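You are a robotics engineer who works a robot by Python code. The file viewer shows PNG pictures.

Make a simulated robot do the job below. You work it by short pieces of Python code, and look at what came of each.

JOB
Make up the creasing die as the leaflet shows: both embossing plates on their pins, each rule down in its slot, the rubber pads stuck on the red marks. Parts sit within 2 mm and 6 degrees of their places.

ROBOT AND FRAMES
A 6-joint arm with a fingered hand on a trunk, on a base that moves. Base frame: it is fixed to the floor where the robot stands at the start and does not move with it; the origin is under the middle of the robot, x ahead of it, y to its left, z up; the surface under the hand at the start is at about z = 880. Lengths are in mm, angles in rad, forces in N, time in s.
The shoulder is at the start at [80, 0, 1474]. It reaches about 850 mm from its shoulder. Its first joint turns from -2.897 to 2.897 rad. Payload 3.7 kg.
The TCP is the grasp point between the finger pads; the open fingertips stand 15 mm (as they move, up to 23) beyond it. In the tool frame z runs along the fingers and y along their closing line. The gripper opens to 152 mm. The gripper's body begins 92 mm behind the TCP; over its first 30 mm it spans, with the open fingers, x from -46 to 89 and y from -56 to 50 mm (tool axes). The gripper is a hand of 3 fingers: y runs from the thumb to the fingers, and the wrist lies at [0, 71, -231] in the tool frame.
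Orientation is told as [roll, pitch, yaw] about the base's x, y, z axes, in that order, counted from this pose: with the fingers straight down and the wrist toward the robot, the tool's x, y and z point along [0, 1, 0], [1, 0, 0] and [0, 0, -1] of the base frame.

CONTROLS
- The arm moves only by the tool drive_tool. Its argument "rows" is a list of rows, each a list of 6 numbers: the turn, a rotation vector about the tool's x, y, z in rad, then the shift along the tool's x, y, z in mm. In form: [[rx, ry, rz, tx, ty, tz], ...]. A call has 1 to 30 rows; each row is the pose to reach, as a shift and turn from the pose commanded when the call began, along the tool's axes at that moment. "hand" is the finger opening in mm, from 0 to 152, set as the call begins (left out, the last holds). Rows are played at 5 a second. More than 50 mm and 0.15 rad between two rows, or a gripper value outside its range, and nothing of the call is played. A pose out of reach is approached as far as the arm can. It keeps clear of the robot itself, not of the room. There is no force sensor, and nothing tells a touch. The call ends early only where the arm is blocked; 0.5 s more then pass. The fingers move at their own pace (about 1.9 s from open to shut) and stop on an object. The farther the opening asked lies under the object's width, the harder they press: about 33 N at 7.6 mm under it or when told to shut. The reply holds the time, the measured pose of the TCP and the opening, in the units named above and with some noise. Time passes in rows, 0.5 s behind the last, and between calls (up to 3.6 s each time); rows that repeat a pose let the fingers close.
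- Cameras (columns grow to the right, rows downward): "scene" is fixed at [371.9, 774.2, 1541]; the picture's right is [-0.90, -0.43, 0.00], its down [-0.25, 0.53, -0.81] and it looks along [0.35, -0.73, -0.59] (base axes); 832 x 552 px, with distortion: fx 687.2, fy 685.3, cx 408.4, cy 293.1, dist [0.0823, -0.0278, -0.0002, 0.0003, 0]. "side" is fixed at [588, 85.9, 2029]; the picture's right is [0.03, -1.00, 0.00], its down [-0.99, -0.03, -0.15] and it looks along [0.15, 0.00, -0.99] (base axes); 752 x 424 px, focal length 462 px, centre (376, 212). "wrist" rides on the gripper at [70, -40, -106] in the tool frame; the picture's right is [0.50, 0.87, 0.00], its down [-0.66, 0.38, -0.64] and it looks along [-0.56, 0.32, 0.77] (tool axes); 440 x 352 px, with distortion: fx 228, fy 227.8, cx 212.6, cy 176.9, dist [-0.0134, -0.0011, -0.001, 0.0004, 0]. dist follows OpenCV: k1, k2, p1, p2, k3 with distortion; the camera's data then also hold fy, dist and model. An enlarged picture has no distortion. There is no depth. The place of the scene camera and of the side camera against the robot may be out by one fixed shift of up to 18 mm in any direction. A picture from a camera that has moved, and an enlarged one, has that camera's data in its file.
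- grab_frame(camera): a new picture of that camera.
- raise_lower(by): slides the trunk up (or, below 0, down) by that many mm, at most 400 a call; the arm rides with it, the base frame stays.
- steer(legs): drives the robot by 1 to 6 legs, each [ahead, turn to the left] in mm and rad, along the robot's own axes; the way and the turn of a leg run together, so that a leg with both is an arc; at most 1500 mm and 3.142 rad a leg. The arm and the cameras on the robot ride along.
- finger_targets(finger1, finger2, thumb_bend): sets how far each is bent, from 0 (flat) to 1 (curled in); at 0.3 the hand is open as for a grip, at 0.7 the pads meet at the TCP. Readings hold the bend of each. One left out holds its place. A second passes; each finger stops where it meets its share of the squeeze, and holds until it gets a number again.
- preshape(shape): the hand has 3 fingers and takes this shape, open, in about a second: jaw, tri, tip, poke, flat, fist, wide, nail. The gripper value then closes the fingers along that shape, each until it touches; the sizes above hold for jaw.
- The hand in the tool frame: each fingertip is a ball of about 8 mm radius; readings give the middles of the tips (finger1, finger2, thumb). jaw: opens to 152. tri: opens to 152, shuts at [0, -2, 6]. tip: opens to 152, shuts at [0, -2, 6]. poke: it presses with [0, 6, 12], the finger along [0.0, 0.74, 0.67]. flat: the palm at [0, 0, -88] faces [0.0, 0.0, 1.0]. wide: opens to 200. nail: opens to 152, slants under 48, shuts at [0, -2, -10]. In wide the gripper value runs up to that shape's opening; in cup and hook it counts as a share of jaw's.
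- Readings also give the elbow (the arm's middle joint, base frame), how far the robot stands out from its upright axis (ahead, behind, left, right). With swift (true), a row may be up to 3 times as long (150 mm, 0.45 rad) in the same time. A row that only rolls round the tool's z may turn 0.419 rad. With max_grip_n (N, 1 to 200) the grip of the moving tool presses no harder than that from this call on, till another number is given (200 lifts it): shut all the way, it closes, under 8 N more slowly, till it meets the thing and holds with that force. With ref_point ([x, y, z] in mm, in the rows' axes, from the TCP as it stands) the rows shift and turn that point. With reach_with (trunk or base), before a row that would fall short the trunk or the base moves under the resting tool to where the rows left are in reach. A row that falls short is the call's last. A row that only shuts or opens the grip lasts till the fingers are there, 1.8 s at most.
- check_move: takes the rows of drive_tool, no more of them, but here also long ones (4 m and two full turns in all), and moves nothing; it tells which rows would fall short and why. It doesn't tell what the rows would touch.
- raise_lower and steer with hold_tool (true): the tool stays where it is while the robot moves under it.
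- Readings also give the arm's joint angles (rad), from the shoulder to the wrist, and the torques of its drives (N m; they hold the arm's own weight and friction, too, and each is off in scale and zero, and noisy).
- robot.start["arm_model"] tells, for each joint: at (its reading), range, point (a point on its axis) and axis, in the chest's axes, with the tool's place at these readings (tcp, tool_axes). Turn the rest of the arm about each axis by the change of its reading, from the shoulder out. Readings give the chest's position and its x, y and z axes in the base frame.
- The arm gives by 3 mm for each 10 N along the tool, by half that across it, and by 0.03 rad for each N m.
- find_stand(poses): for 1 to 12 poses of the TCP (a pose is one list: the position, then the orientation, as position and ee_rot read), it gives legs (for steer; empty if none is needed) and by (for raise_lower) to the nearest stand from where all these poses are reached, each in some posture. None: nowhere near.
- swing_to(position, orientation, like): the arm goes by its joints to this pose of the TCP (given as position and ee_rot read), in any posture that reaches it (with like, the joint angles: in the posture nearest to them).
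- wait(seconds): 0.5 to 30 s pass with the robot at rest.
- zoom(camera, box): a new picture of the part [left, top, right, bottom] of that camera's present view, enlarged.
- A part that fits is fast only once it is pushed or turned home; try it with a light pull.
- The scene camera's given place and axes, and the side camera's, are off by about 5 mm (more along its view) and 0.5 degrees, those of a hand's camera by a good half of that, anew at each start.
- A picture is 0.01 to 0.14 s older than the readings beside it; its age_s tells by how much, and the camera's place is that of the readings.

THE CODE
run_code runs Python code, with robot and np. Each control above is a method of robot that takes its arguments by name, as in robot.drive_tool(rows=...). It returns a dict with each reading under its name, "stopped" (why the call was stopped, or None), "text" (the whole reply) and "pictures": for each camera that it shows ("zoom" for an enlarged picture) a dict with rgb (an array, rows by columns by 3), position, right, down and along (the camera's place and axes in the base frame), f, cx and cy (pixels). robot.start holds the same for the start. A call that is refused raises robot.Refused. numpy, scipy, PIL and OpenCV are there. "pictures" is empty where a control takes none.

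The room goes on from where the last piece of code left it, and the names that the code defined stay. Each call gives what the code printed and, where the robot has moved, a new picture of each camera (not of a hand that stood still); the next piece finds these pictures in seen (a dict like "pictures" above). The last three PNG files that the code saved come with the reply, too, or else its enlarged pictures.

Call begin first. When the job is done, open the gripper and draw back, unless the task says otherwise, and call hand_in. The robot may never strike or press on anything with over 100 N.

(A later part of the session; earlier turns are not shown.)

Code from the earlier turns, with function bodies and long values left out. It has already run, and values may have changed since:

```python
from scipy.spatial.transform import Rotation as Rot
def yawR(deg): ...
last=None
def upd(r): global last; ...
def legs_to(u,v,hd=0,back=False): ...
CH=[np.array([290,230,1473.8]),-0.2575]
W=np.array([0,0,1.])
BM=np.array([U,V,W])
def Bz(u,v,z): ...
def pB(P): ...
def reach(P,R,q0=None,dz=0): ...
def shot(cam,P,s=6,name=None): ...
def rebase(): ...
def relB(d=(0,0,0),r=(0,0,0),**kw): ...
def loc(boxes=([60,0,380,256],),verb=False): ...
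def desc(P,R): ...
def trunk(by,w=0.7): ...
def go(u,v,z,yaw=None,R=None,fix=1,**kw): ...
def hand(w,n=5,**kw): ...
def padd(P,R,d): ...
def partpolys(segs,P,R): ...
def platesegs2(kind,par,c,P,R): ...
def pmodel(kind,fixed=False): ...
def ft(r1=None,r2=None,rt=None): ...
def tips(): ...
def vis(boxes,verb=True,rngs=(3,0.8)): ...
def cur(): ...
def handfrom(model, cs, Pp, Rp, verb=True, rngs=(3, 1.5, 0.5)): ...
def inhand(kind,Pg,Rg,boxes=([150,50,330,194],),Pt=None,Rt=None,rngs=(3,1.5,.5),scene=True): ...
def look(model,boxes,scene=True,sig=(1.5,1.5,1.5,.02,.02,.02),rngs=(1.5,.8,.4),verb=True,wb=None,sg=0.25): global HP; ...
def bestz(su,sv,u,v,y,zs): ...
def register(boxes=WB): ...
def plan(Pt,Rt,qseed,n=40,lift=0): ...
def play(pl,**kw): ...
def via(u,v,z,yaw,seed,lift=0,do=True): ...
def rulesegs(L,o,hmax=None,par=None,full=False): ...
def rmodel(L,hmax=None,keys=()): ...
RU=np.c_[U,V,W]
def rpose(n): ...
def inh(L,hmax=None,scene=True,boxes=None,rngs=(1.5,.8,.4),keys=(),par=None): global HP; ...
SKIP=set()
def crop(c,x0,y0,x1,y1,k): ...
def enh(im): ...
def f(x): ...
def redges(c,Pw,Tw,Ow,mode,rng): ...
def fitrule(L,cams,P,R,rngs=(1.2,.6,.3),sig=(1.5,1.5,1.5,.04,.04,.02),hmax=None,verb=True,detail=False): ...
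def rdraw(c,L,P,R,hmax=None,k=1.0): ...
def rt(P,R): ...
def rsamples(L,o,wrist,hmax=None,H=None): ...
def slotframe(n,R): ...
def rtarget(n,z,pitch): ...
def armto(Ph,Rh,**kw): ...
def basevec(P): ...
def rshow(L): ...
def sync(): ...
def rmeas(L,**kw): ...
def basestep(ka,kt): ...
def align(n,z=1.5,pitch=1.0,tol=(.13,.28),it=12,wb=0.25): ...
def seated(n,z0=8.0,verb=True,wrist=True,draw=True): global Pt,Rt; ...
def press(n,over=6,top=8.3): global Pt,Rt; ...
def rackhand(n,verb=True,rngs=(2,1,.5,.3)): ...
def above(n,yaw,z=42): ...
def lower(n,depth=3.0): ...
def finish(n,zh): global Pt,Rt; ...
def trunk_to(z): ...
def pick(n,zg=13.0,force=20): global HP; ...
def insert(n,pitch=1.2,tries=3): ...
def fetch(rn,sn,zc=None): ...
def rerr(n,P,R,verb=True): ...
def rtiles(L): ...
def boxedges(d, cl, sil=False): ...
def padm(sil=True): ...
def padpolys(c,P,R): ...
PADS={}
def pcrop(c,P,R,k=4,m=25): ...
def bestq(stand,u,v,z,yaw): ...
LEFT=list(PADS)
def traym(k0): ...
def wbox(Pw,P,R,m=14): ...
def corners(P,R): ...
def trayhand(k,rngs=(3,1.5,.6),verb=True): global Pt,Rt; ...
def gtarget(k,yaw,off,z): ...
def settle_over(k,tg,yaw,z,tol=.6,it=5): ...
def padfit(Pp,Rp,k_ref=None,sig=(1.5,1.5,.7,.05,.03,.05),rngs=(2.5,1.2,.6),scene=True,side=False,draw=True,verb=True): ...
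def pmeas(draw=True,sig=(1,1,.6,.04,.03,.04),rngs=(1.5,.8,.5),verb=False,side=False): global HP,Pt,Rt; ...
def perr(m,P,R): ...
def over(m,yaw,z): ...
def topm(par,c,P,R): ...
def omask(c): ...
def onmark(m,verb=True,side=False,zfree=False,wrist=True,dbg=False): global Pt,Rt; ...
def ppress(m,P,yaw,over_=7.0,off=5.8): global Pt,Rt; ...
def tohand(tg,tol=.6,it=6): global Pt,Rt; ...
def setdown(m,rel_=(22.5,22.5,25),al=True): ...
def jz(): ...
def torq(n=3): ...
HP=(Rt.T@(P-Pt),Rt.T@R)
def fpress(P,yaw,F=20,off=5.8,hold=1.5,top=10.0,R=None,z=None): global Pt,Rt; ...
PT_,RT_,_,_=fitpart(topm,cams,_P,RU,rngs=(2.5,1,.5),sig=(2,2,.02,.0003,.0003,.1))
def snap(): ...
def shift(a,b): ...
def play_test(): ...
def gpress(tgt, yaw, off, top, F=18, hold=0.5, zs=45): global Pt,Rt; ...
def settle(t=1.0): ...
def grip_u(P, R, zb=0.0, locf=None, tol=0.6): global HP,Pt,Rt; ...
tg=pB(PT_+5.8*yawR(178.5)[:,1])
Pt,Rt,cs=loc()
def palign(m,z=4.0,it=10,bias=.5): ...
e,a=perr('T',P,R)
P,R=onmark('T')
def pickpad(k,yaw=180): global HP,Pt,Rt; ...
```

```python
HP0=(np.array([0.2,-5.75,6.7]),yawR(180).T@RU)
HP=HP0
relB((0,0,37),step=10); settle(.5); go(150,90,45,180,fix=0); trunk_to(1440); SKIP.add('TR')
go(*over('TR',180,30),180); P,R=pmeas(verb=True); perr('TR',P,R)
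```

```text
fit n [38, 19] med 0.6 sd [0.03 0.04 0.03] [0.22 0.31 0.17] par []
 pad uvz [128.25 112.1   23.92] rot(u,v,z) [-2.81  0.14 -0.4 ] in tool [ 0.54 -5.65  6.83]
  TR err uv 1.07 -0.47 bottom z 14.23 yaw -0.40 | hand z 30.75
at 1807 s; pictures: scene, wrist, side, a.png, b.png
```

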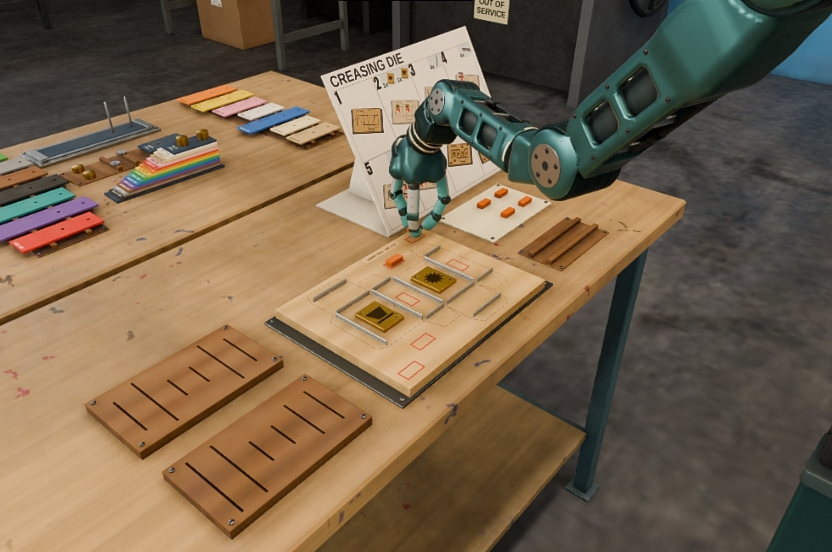

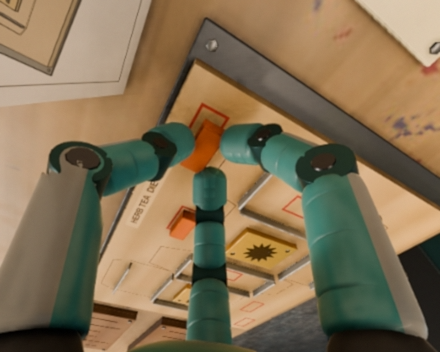

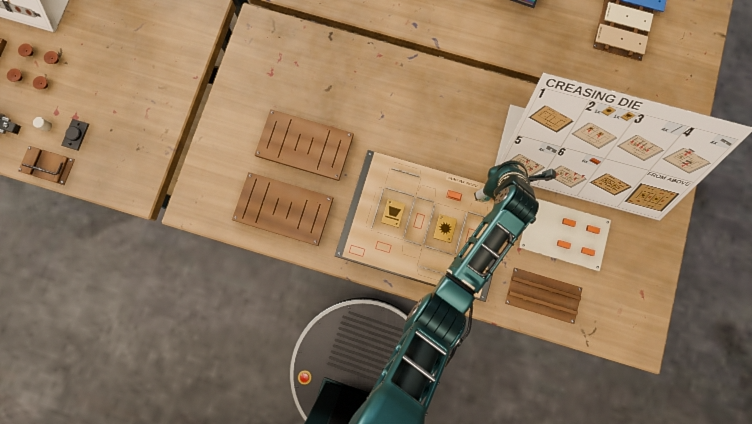

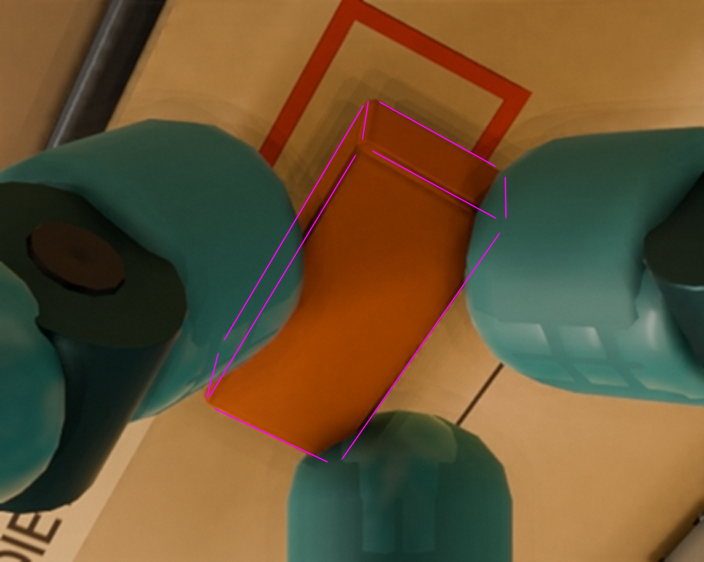

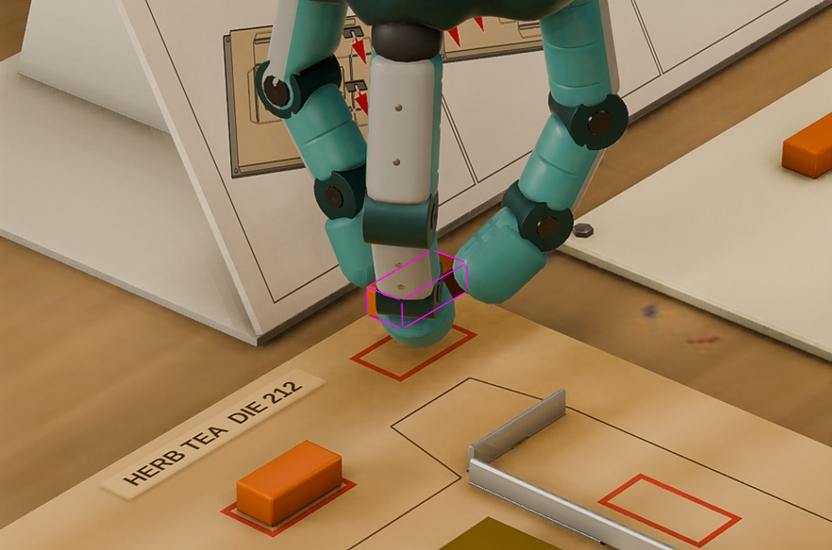

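```python
a=loc(verb=True); SKIP.discard('TR'); b=loc(verb=True); SKIP.add('TR'); print(desc(*a[:2]),desc(*b[:2]))
if np.abs(a[0]-b[0]).max()<.4:
    P,R=setdown('TR'); e,a=perr('TR',P,R)
```

```text
locate n [25] d [-0.01  0.26  0.11] [ 0.2 -0.5 -1.7] med 0.13 sd [0.11 0.19 0.19]
locate n [25] d [-0.02  0.26  0.1 ] [ 0.1 -0.6 -1.6] med 0.18 sd [0.11 0.19 0.19]
uvz [127.66 106.46  30.75] yaw 179.61 tilt [ 0.19 -0.08] uvz [127.65 106.46  30.74] yaw 179.62 tilt [ 0.19 -0.08]
 pad uvz [128.23 112.1   23.91] rot(u,v,z) [-2.82  0.08 -0.4 ] in tool [ 0.52 -5.65  6.85]
  TR err uv 1.07 -0.47 bottom z 14.22 yaw -0.40 | hand z 30.77
 pad uvz [127.13 113.67  15.33] rot(u,v,z) [-3.08 -0.11 -1.05] in tool [ 0.52 -5.8   6.89]
  TR err uv -0.01 1.05 bottom z 5.65 yaw -1.05 | hand z 22.23
 pad uvz [127.08 112.48  13.44] rot(u,v,z) [-3.79  1.12 -0.05] in tool [ 0.74 -5.93  6.6 ]
  TR err uv -0.26 -0.26 bottom z 3.76 yaw -0.05 | hand z 20.04
  TR err uv -0.26 -0.26 bottom z 3.76 yaw -0.05 | hand z 20.04
 pad uvz [126.6  112.22   9.65] rot(u,v,z) [-2.4  -1.73  1.18] in tool [ 0.25 -5.69  6.5 ]
  TR err uv -0.24 -0.28 bottom z -0.04 yaw 1.18 | hand z 16.17
[(23.4, 5.8), (23.7, 6.4), (26.2, 6.8)]
 fit n [54, 11] med 0.34 sd [0.02 0.03 0.03] [0.02 0.02 0.1 ] par []
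 pad uvz [126.96 112.13   9.46] rot(u,v,z) [-0.   -0.    0.79]
  TR err uv -0.19 0.03 bottom z -0.24 yaw 0.79 | hand z 31.28
  TR err uv -0.19 0.03 bottom z -0.24 yaw 0.79 | hand z 31.28
at 1815 s; pictures: scene, wrist, side, a.png, b.png
```

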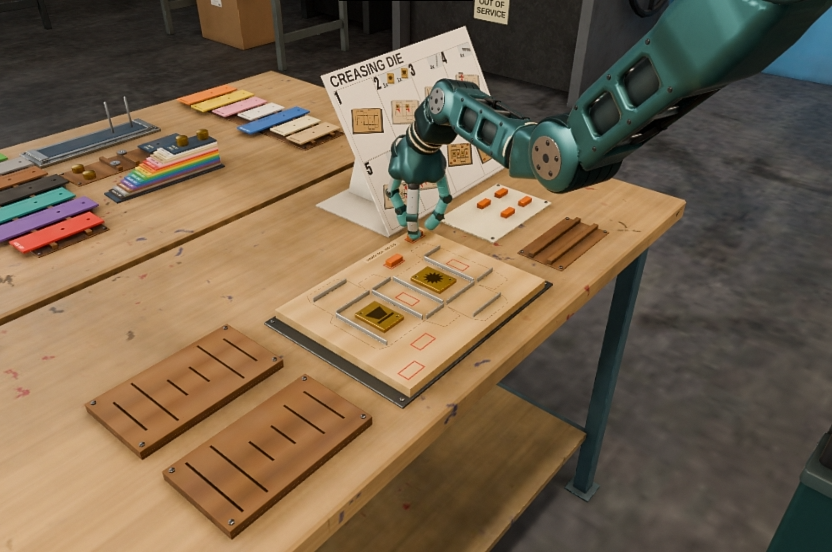

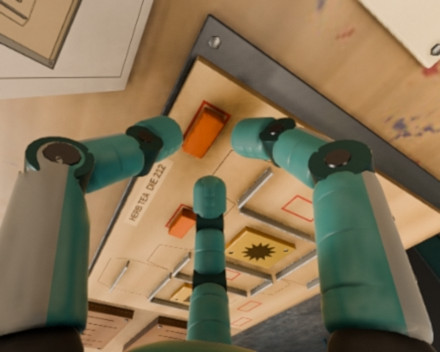

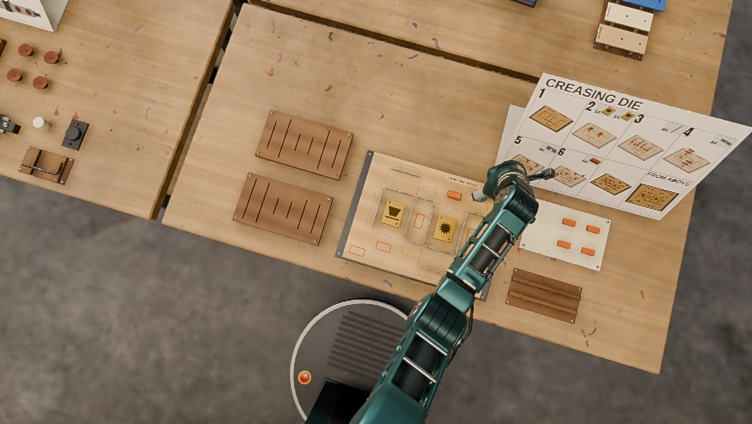

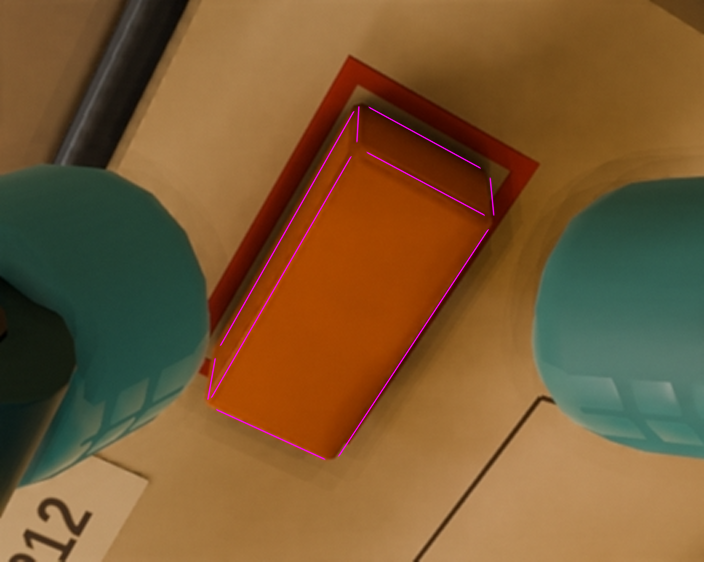

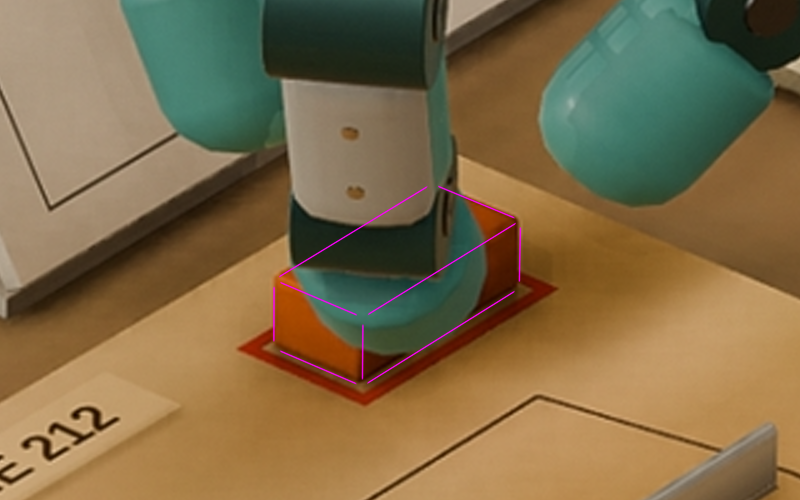

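```python
fpress(P,180,F=18); hand(32,n=4); P,R=onmark('TR')
T2={'a2/90':(310,47,2,90),'b2/90':(310,103,2,90),'a3/180':(387,41,2,180),'b3/180':(387,97,2,180),'R':(105,-17,16,180),'C':(-25,-17,16,180),'B':(-90,-91,16,180),'BL':(-148,-118,16,180)}
for su in (200,230):
    for cz in (1360,1400,1460):
        print(su,cz,' '.join('%s:%5.2f'%(k,bestq((su,-497,0,cz),*t)[0]) for k,t in T2.items()))
```

```text
press over 10.4 F 10.8 uvz [127.16 117.74  24.86] yaw -179.39 tilt [0.1  0.26] None
  press over 15.9 F 17.8 uvz [127.14 117.73  24.62] yaw -179.41 tilt [0.22 0.43] None
 fit n [46, 21] med 0.37 sd [0.02 0.02 0.02] [0.02 0.02 0.12] par []
 pad uvz [127.13 112.45   9.52] rot(u,v,z) [-0.   -0.    0.39]
  TR err uv -0.02 0.35 bottom z -0.18 yaw 0.39 | hand z 31.46
200 1360 a2/90: 0.25 b2/90: 0.39 a3/180: 0.29 b3/180: 0.28 R: 0.10 C: 0.38 B: 0.43 BL: 0.41
200 1400 a2/90: 0.36 b2/90: 0.52 a3/180: 0.33 b3/180: 0.32 R: 0.12 C: 0.43 B: 0.55 BL: 0.52
200 1460 a2/90: 0.55 b2/90:-1.00 a3/180: 0.41 b3/180: 0.42 R: 0.17 C: 0.52 B: 0.74 BL: 0.71
230 1360 a2/90: 0.21 b2/90: 0.34 a3/180: 0.22 b3/180: 0.21 R: 0.17 C: 0.44 B: 0.44 BL: 0.43
230 1400 a2/90: 0.32 b2/90: 0.47 a3/180: 0.26 b3/180: 0.25 R: 0.20 C: 0.50 B: 0.56 BL: 0.55
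230 1460 a2/90: 0.50 b2/90:-1.00 a3/180: 0.33 b3/180: 0.33 R: 0.26 C: 0.60 B: 0.75 BL: 0.73
at 1832 s; pictures: scene, wrist, side, a.png, b.png
```

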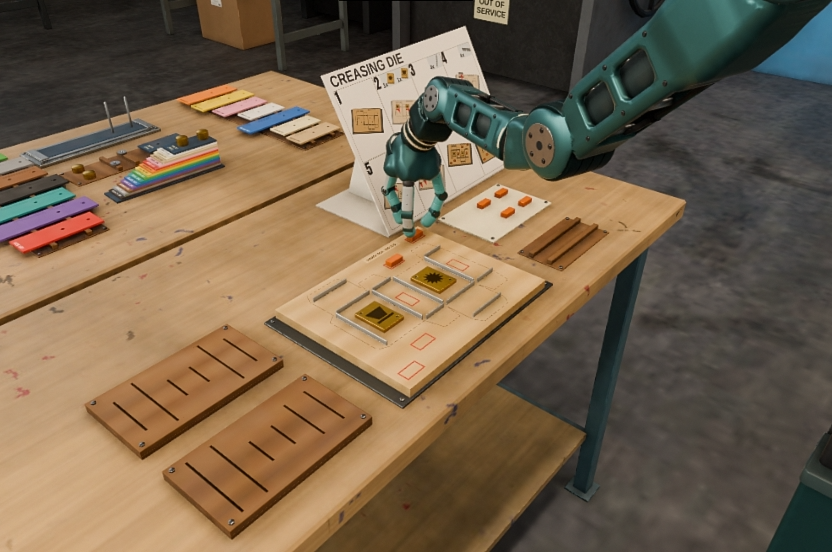

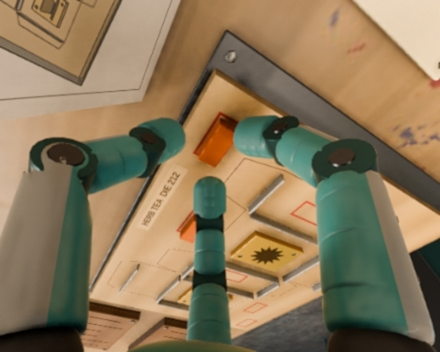

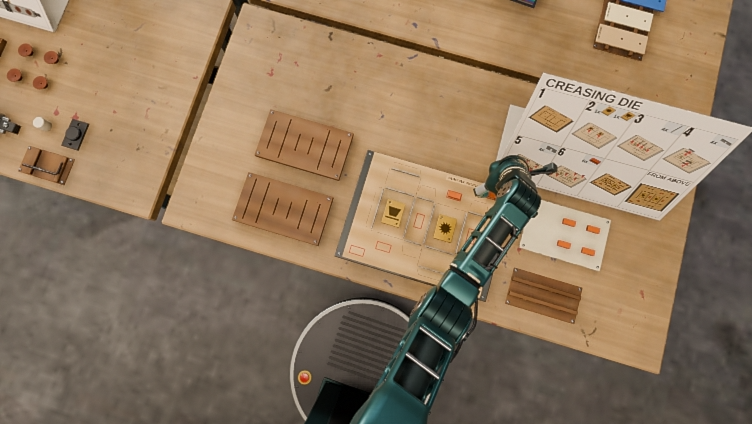

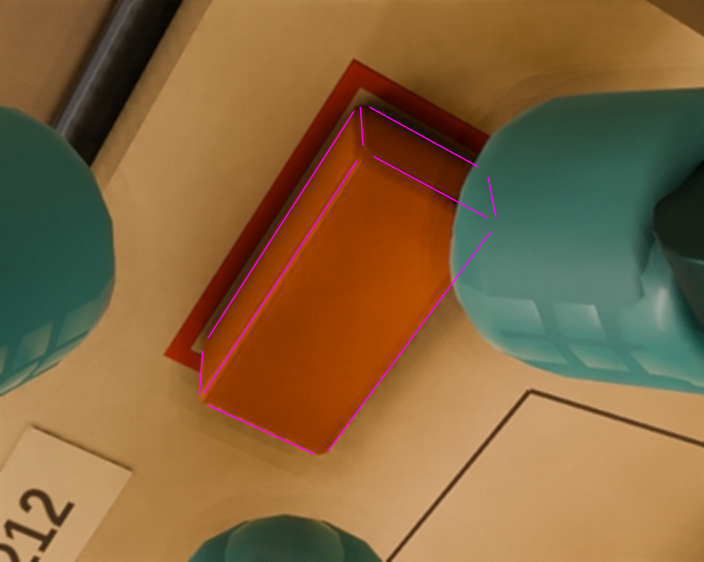

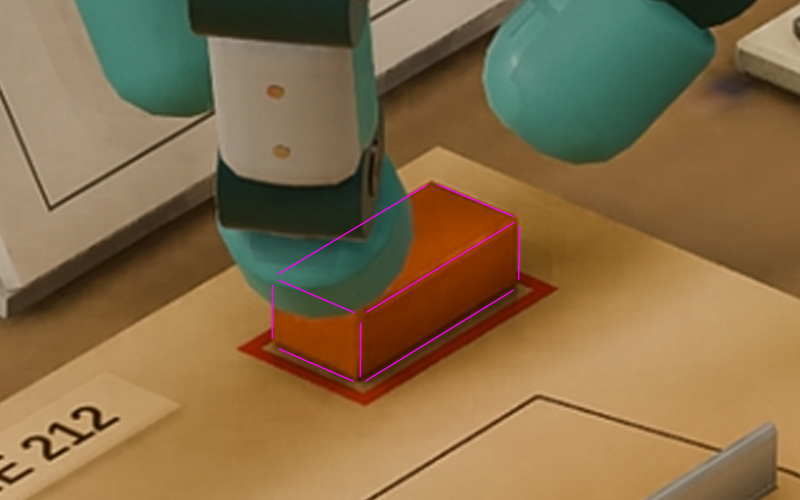

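```python
relB((0,0,25),step=10); go(70,-10,130,180,fix=0)
L_=legs_to(215,-497); print(L_)
r=upd(robot.steer(legs=L_)); print(r.get('stopped')); settle(); rebase(); print(pB(np.array(last['chest position'])),desc(*cur()))
via(80,-20,70,-120,-90); register(); Pt,Rt,cs=loc(verb=True); sync(); print(desc(Pt,Rt),desc(*cur()))
```

```text
[[0, -1.5259785324743753], [251.9725411778588, 0], [0, 1.5571151324312087]]
None
[ 207.4613 -487.0357  550.3   ] uvz [259.76  10.77 130.3 ] yaw -173.42 tilt [-0.07 -0.14]
plan: margin 0.16 max tilt 1.6 end [-0.09  0.21  0.    1.8   0.52 -1.52  2.37]
coarse [ 0.3 -0.   0. ]
locate n [79, 85] d [ 0.09 -0.03  0.15] [-1.1 -0.4  2. ] med 0.23 sd [0.03 0.06 0.04]
reg [ 0.38 -0.03  0.15] [-1.1 -0.4  2. ]
locate n [94] d [0.15 0.12 0.18] [-1.3 -0.7 -0.2] med 0.15 sd [0.06 0.07 0.05]
uvz [ 80.78 -20.7   69.25] yaw -120.03 tilt [ 0.09 -0.1 ] uvz [ 80.65 -20.79  69.07] yaw -120.03 tilt [ 0.05 -0.02]
at 1848 s; pictures: scene, wrist, side, 3365_zoom.png, 3366_zoom.png, 3367_zoom.png
```

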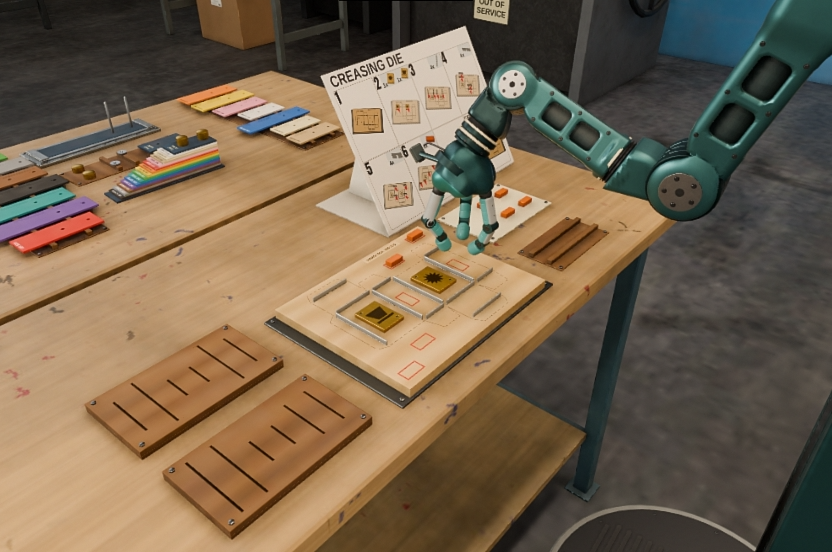

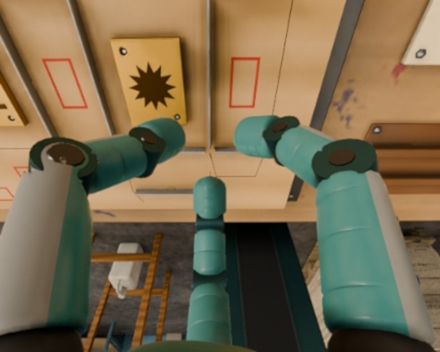

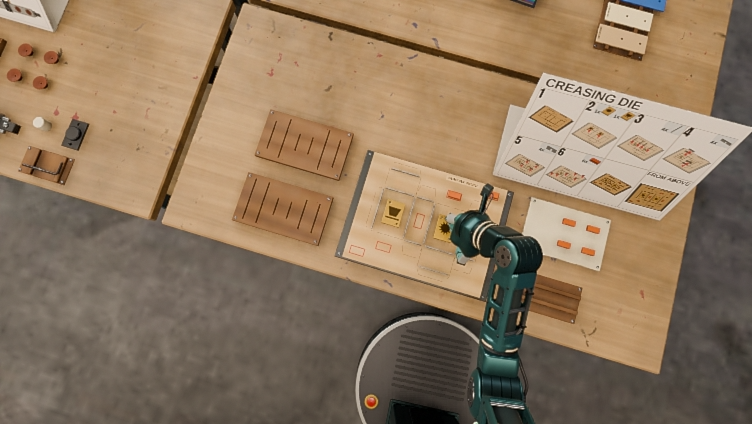

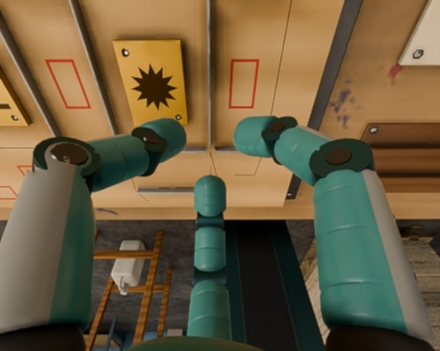

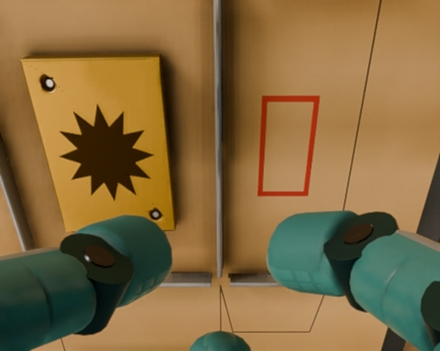

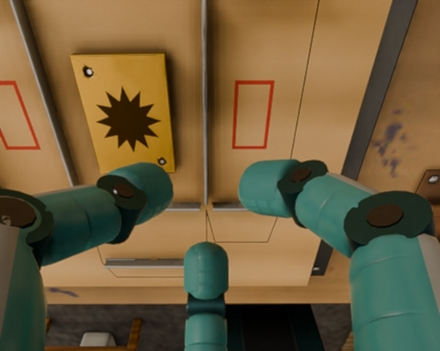

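```python
trunk_to(1430); via(380,60,60,180,180); pickpad('b3')
```

```text
plan: margin 0.28 max tilt 0.8 end [ 0.51  0.44  0.    1.47  0.28 -1.26  2.72]
 fit n [66, 188] med 0.49 sd [0.02 0.04 0.09] [0.06 0.06 0.03] par []
  hand uvz [386.6   97.76  21.2 ] yaw 179.99 tilt [-0.14 -0.19] cur [386.81  96.16  20.76]
  hand uvz [388.22  96.34  14.69] yaw -180.00 tilt [-0.14 -0.19] cur [388.32  95.56  14.69]
  hand uvz [387.02  97.83  15.38] yaw 179.99 tilt [-0.14 -0.19] cur [387.02  96.69  15.23]
  hand uvz [387.17  98.1    3.63] yaw 179.96 tilt [-0.16 -0.15] cur [386.83  97.48   4.  ]
  hand uvz [387.23  98.03   1.7 ] yaw 179.99 tilt [-0.1  -0.14] cur [387.42  96.75   1.59]
[ 0.1197 -5.184   6.0891]
[(17.3, 5.8), (17.6, 6.1), (23.1, 6.3)]
[(16.1, 6.9), (15.5, 5.2), (17.9, 6.6)]
 fit n [39, 13] med 0.41 sd [0.05 0.03 0.07] [0.28 0.47 0.15] par []
 pad uvz [387.34 103.5    1.74] rot(u,v,z) [ 3.46 -1.12  0.33] in tool [ 0.12 -5.49  5.95]
at 1869 s; pictures: scene, wrist, side, a.png, b.png
```

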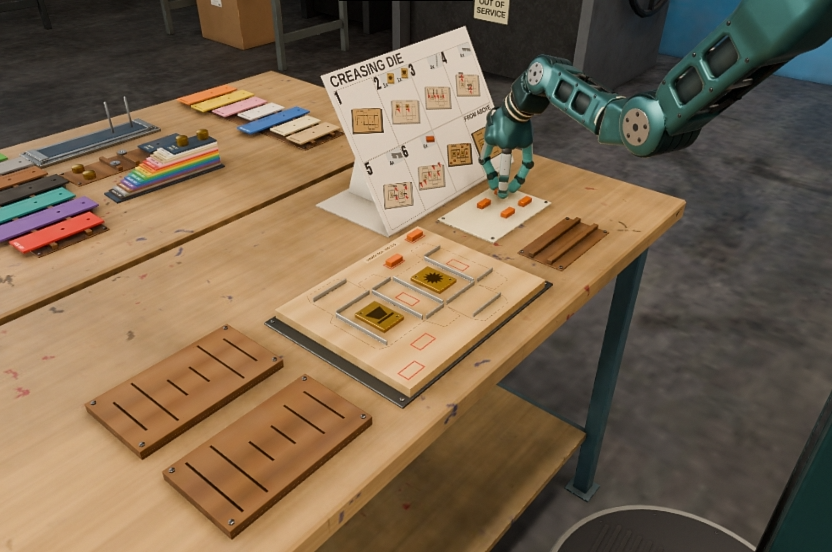

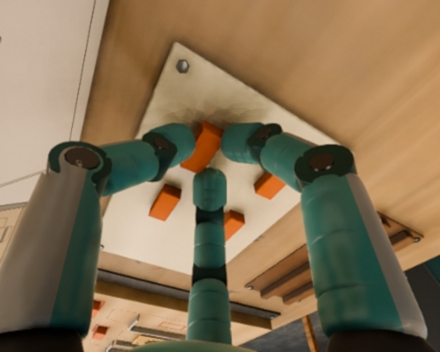

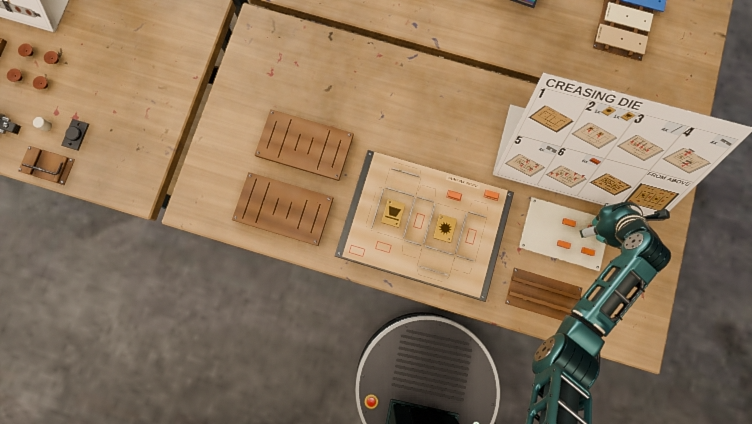

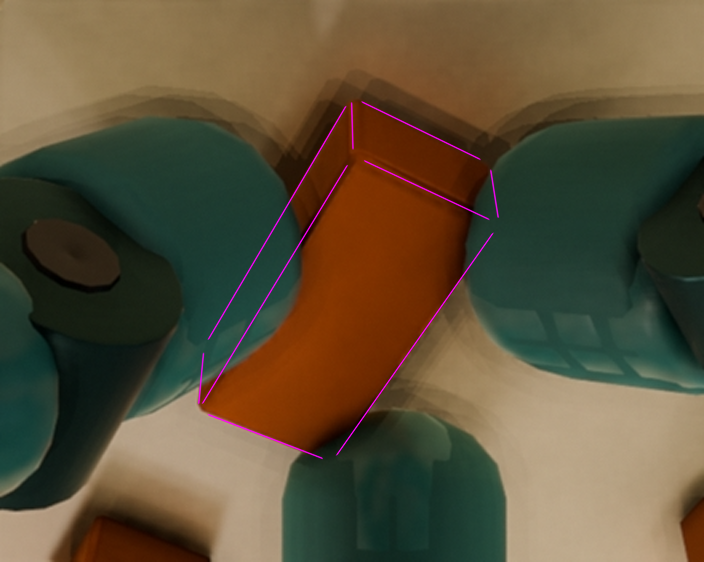

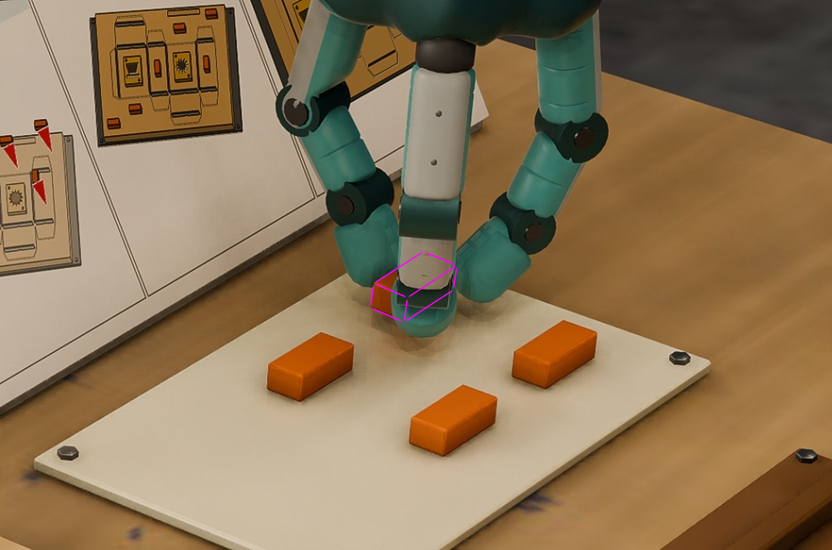

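```python
relB((0,0,47),step=10); settle(.5); go(360,10,60,180,fix=0); trunk_to(1462)
u,v,_=over('B',180,0); pl=via(u,v,55,180,-180,lift=15,do=False)
tilt=max(np.degrees(np.arccos(-R[2,2])) for P,R in pl[1]); print(len(pl[1]),tilt)
if tilt<20:
    play(pl); SKIP.add('B'); go(*over('B',180,30),180); P,R=pmeas(verb=True); perr('B',P,R)
```

```text
plan: margin 0.35 max tilt 72.5 end [-0.79  0.26  0.    1.62 -0.52 -1.41 -2.31]
60 72.48345853092624
at 1876 s; pictures: scene, wrist, side
```

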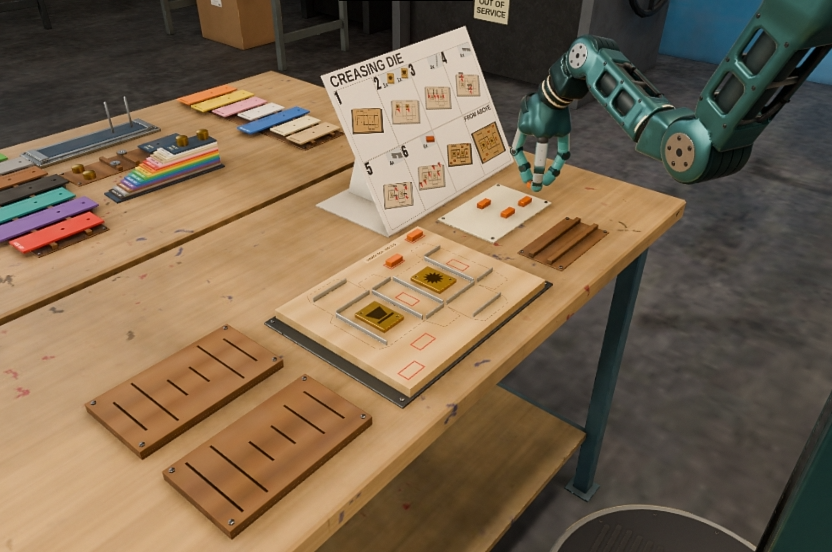

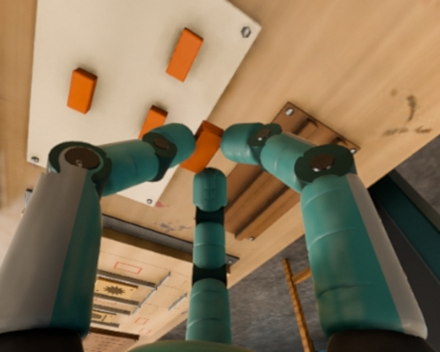

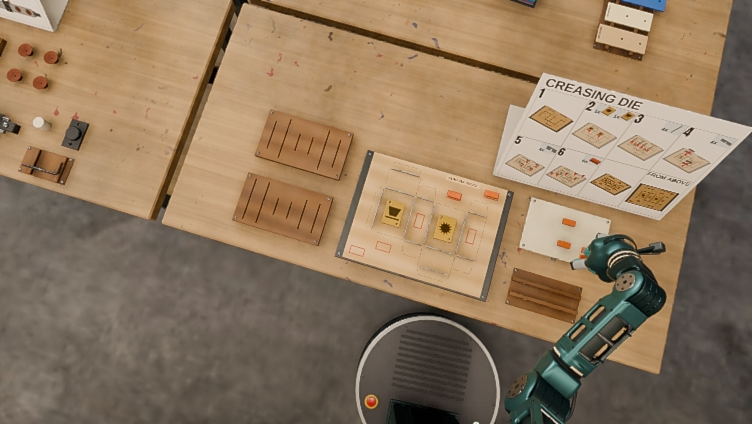

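```python
def flipplan(u,v,z,yaw0,yaw1,T,lift=70,n=70):
    P0,R0_=cur(); P1=Bz(u,v,z); q=np.array(last['joint angles']); path=[]; mm=9; dqm=0
    for s_ in np.linspace(0,1,n+1)[1:]:
        P=P0+(P1-P0)*s_+W*lift*np.sin(np.pi*s_); d=P-CH[0]; d[2]=0; d/=np.linalg.norm(d)
        R=Rot.from_rotvec(np.cross(d,W)*np.radians(T)*np.sin(np.pi*s_)**2).as_matrix()@yawR(yaw0+(yaw1-yaw0)*s_)
        qn,ok,m=reach(P,R,q)
        if not ok: return None,-1,s_
        dqm=max(dqm,np.abs(qn-q).max()); q=qn; mm=min(mm,m); path.append((P,R))
    return ((P0,R0_),path),mm,(np.round(q,2),round(dqm,2))
u,v,_=over('B',180,0)
for T in (0,15,25,35):
    pl,mm,info=flipplan(u,v,55,180,540,T); print(T,mm,info)
```

```text
0 -1 0.22857142857142856
15 -1 0.24285714285714285
25 -1 0.2714285714285714
35 -1 0.2857142857142857
at 1876 s; pictures: none, as the robot has not moved
```

```python
def flipplan(u,v,z,yaw0,yaw1,T,lift=60,n=72,pw=1.0):
    P0,R0_=cur(); P1=Bz(u,v,z); q=np.array(last['joint angles']); path=[]; mm=9; dqm=0
    for s_ in np.linspace(0,1,n+1)[1:]:
        P=P0+(P1-P0)*s_+W*lift*np.sin(np.pi*s_); d=P-CH[0]; d[2]=0; d/=np.linalg.norm(d)
        R=Rot.from_rotvec(np.cross(d,W)*np.radians(T)*abs(np.sin(np.pi*s_))**pw).as_matrix()@yawR(yaw0+(yaw1-yaw0)*s_)
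        qn,ok,m=reach(P,R,q)
        if not ok: return None,-1,(s_,np.round(qn,2))
        dqm=max(dqm,np.abs(qn-q).max()); q=qn; mm=min(mm,m); path.append((P,R))
    return ((P0,R0_),path),mm,(np.round(q,2),round(dqm,2))
for T in (30,40,50,60):
  for pw in (1.,1.5):
    pl,mm,info=flipplan(u,v,55,180,540,T,pw=pw); print(T,pw,mm,info)
```

```text
30 1.0 -1 (np.float64(0.3055555555555555), array([ 0.35,  0.14,  0.  ,  1.96,  0.73, -2.01,  1.17]))
30 1.5 -1 (np.float64(0.29166666666666663), array([ 0.36,  0.16,  0.  ,  1.92,  0.75, -2.01,  1.26]))
40 1.0 -1 (np.float64(0.375), array([ 0.24,  0.03,  0.  ,  2.09,  0.57, -2.01,  0.74]))
40 1.5 -1 (np.float64(0.3472222222222222), array([ 0.29,  0.06,  0.  ,  2.05,  0.64, -2.01,  0.89]))
50 1.0 0.05 (array([-0.79,  0.26,  0.  ,  1.62, -0.52, -1.41, -2.31]), np.float64(0.09))
50 1.5 -1 (np.float64(0.6527777777777778), array([-0.46, -0.02,  0.  ,  2.12, -0.46, -2.01, -0.49]))
60 1.0 0.23 (array([-0.79,  0.26,  0.  ,  1.62, -0.52, -1.41, -2.31]), np.float64(0.1))
60 1.5 0.13 (array([-0.79,  0.26,  0.  ,  1.62, -0.52, -1.41, -2.31]), np.float64(0.09))
at 1876 s; pictures: none, as the robot has not moved
```

```python
pl,mm,info=flipplan(u,v,55,180,540,58); print(mm,info); assert mm>.12
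play(pl); print(desc(*cur()),last['joint angles'],tips()); SKIP.add('B'); go(*over('B',180,30),180); P,R=pmeas(verb=True); perr('B',P,R)
```

```text
0.2 (array([-0.79,  0.26,  0.  ,  1.62, -0.52, -1.41, -2.31]), np.float64(0.1))
uvz [-90.62 -90.27  54.9 ] yaw -179.78 tilt [-0.22  0.46] [-0.789, 0.257, 0.0, 1.618, -0.525, -1.396, -2.307] [(16.3, 5.6), (15.5, 5.2), (17.9, 6.6)]
 fit n [40, 24] med 0.56 sd [0.04 0.03 0.03] [0.22 0.45 0.12] par []
 pad uvz [-90.53 -84.62  23.58] rot(u,v,z) [ 6.3  -0.5   0.11] in tool [ 0.   -5.19  6.88]
  B err uv -0.44 1.44 bottom z 13.94 yaw 0.11 | hand z 30.50
at 1895 s; pictures: scene, wrist, side, a.png, b.png
```

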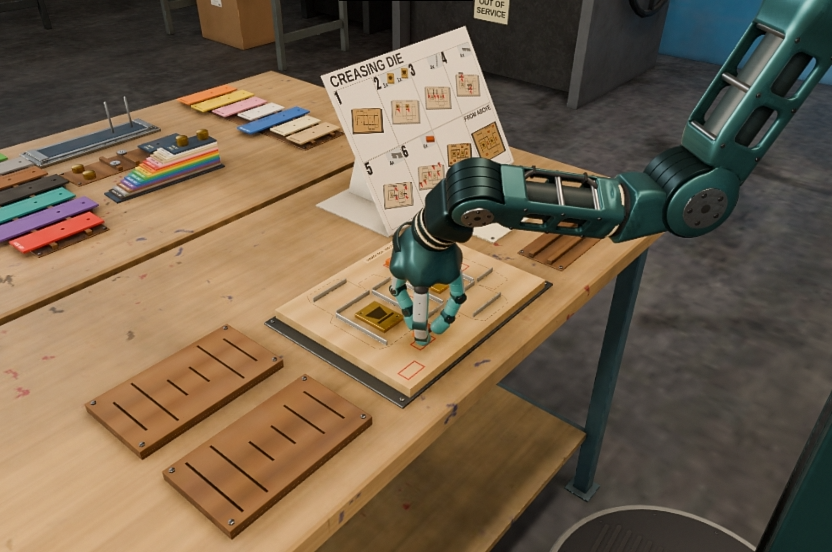

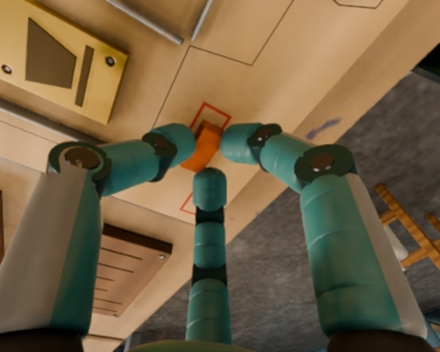

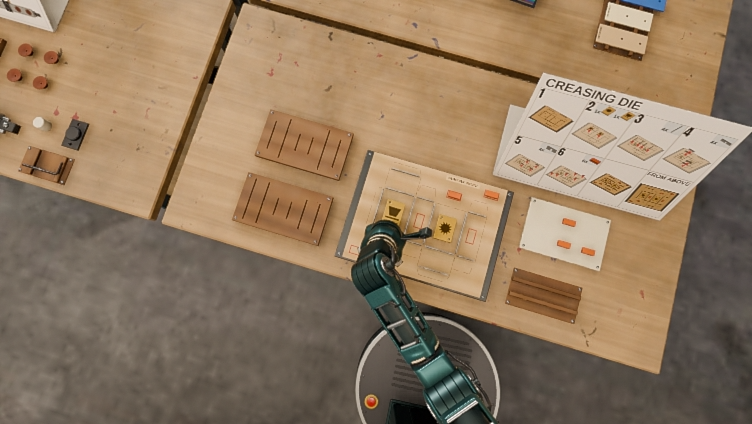

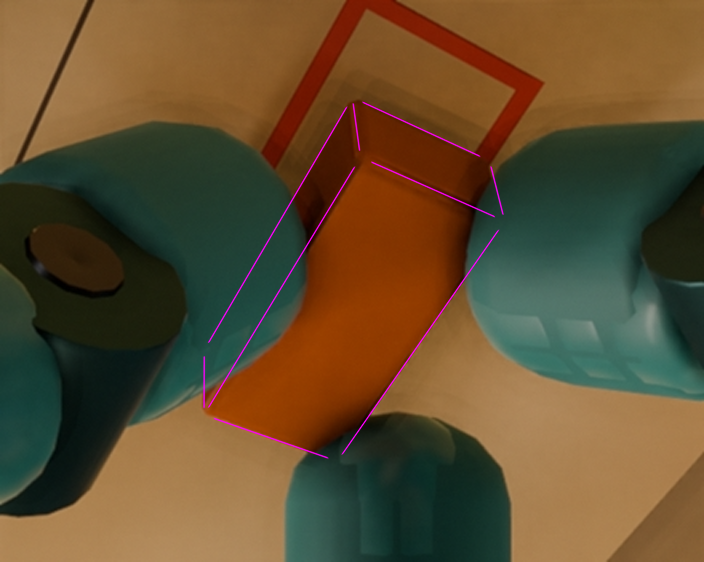

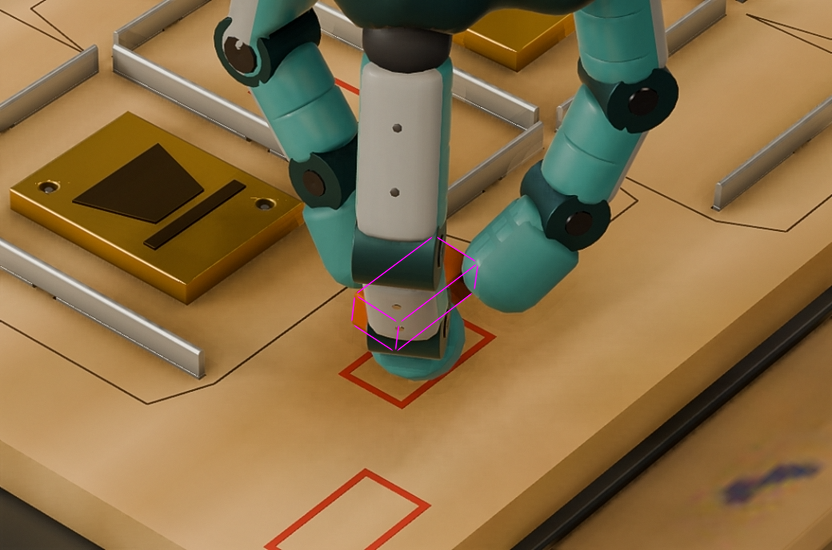

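```python
P,R=setdown('B'); e,a=perr('B',P,R); assert np.hypot(*e[:2])<1.0 and abs(a)<3
fpress(P,180,F=18); hand(32,n=4); P,R=onmark('B')
```

```text
pad uvz [-90.53 -84.62  23.57] rot(u,v,z) [ 6.32 -0.55  0.04] in tool [-0.   -5.19  6.88]
  B err uv -0.44 1.45 bottom z 13.93 yaw 0.04 | hand z 30.49
 pad uvz [-90.29 -85.93  13.84] rot(u,v,z) [ 6.6  -0.98 -0.01] in tool [ 0.06 -5.28  6.77]
  B err uv -0.12 0.19 bottom z 4.20 yaw -0.01 | hand z 20.65
 pad uvz [-91.22 -86.62  13.73] rot(u,v,z) [ 6.43 -0.94 -0.04] in tool [ 0.04 -5.29  6.78]
  B err uv -1.06 -0.54 bottom z 4.10 yaw -0.04 | hand z 20.55
 pad uvz [-89.85 -86.59  13.64] rot(u,v,z) [ 5.58 -0.79  0.14] in tool [ 0.02 -5.35  6.83]
  B err uv 0.28 -0.64 bottom z 3.98 yaw 0.14 | hand z 20.50
  B err uv 0.28 -0.64 bottom z 3.98 yaw 0.14 | hand z 20.50
 pad uvz [-90.27 -86.88   9.98] rot(u,v,z) [ 7.05 -1.54 -0.28] in tool [-0.4  -5.18  6.96]
  B err uv -0.01 -0.69 bottom z 0.36 yaw -0.28 | hand z 16.92
[(23.6, 5.9), (23.1, 5.9), (25.9, 6.0)]
 fit n [54, 17] med 0.6 sd [0.01 0.02 0.03] [0.02 0.02 0.09] par []
 pad uvz [-89.9  -85.61   9.46] rot(u,v,z) [ 0.   -0.   -1.09]
  B err uv 0.10 -0.61 bottom z -0.24 yaw -1.09 | hand z 31.58
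  B err uv 0.10 -0.61 bottom z -0.24 yaw -1.09 | hand z 31.58
  press over 10.4 F 11.7 uvz [-89.51 -80.43  24.92] yaw 179.99 tilt [-0.   -0.22] None
  press over 15.1 F 21.0 uvz [-89.63 -80.49  24.56] yaw -179.95 tilt [-0.06 -0.03] None
 fit n [46, 26] med 0.42 sd [0.01 0.02 0.02] [0.02 0.02 0.11] par []
 pad uvz [-89.93 -85.35   9.52] rot(u,v,z) [ 0.   -0.   -0.04]
  B err uv 0.07 -0.35 bottom z -0.18 yaw -0.04 | hand z 32.54
at 1921 s; pictures: scene, wrist, side, a.png, b.png
```

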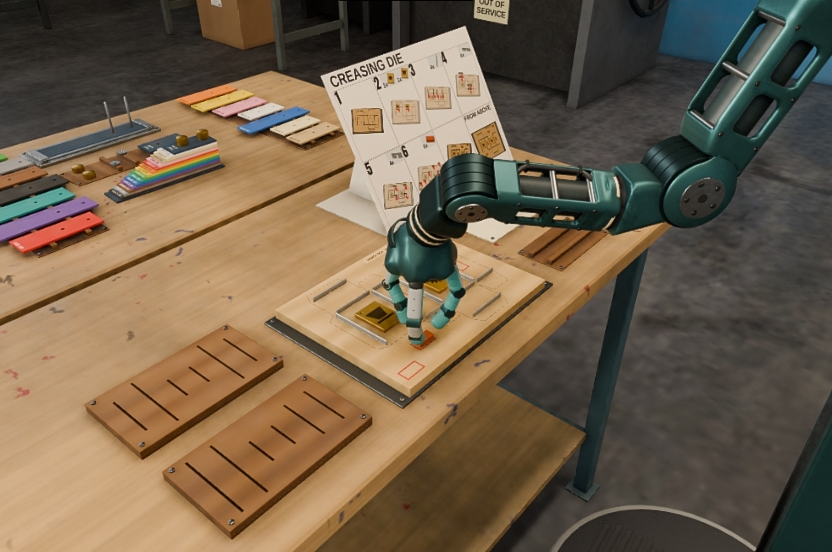

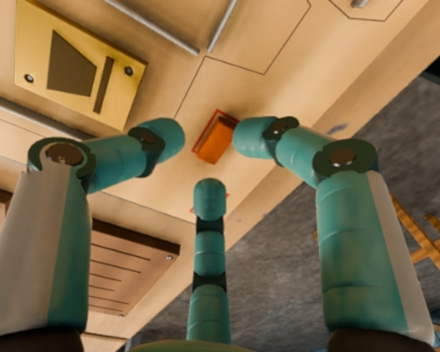

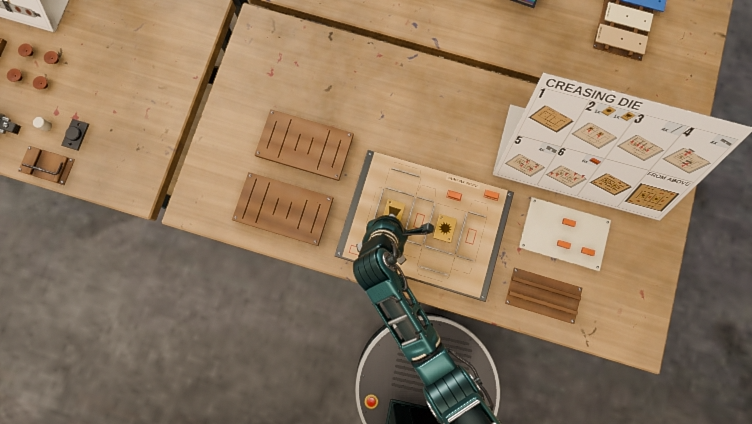

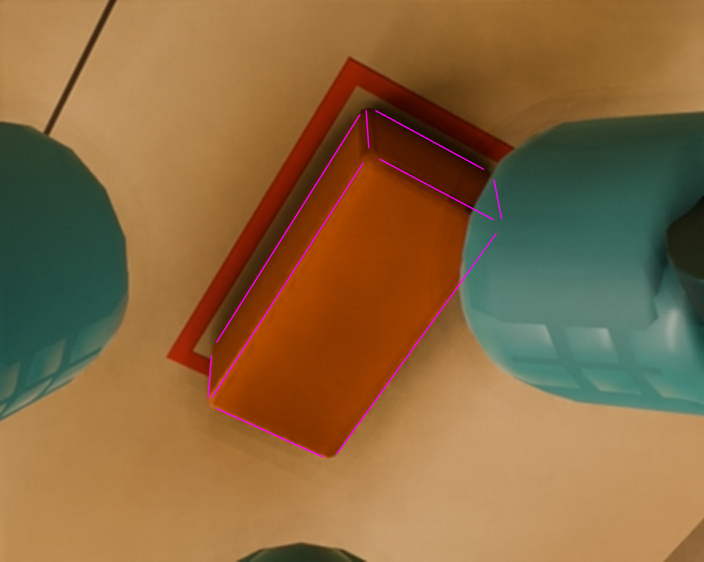

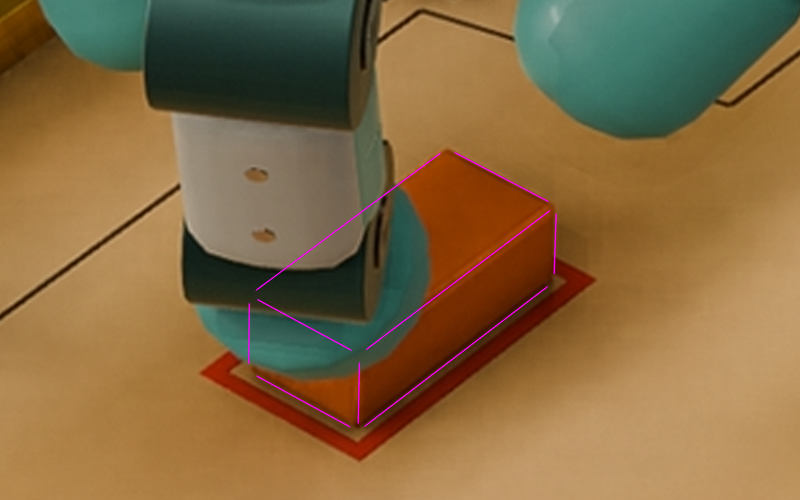

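```python
relB((0,0,25),step=10); go(60,-20,60,180,fix=0) if reach(Bz(60,-20,60),yawR(180))[2]>.1 else None
trunk_to(1410); tg=gtarget('b2',90,-17.1,2.0); print(tg)
via(tg[0],tg[1]-10,55,90,90,lift=5); print(ft(16,16,45)); go(tg[0],tg[1],22,90); trayhand('b2'); _=shot('scene',PADS['b2'][0],name='b.png'); print(last['fingertips'])
```

```text
[310.184  103.1815   2.    ]
plan: margin 0.28 max tilt 5.6 end [ 0.16  0.67  0.    1.12 -0.7  -1.68 -1.77]
[(17.7, 5.1), (18.1, 5.6), (45.3, 5.8)]
 fit n [66, 132] med 0.48 sd [0.02 0.02 0.05] [0.1  0.12 0.03] par []
  hand uvz [310.93 103.12  22.7 ] yaw 90.14 tilt [-0.09  1.19] cur [310.66 102.65  22.79]
[[15.4, 8.8, 5.1], [-15.5, 9.3, 5.6], [0.0, -45.3, 5.8]]
at 1934 s; pictures: scene, wrist, side, a.png, b.png
```

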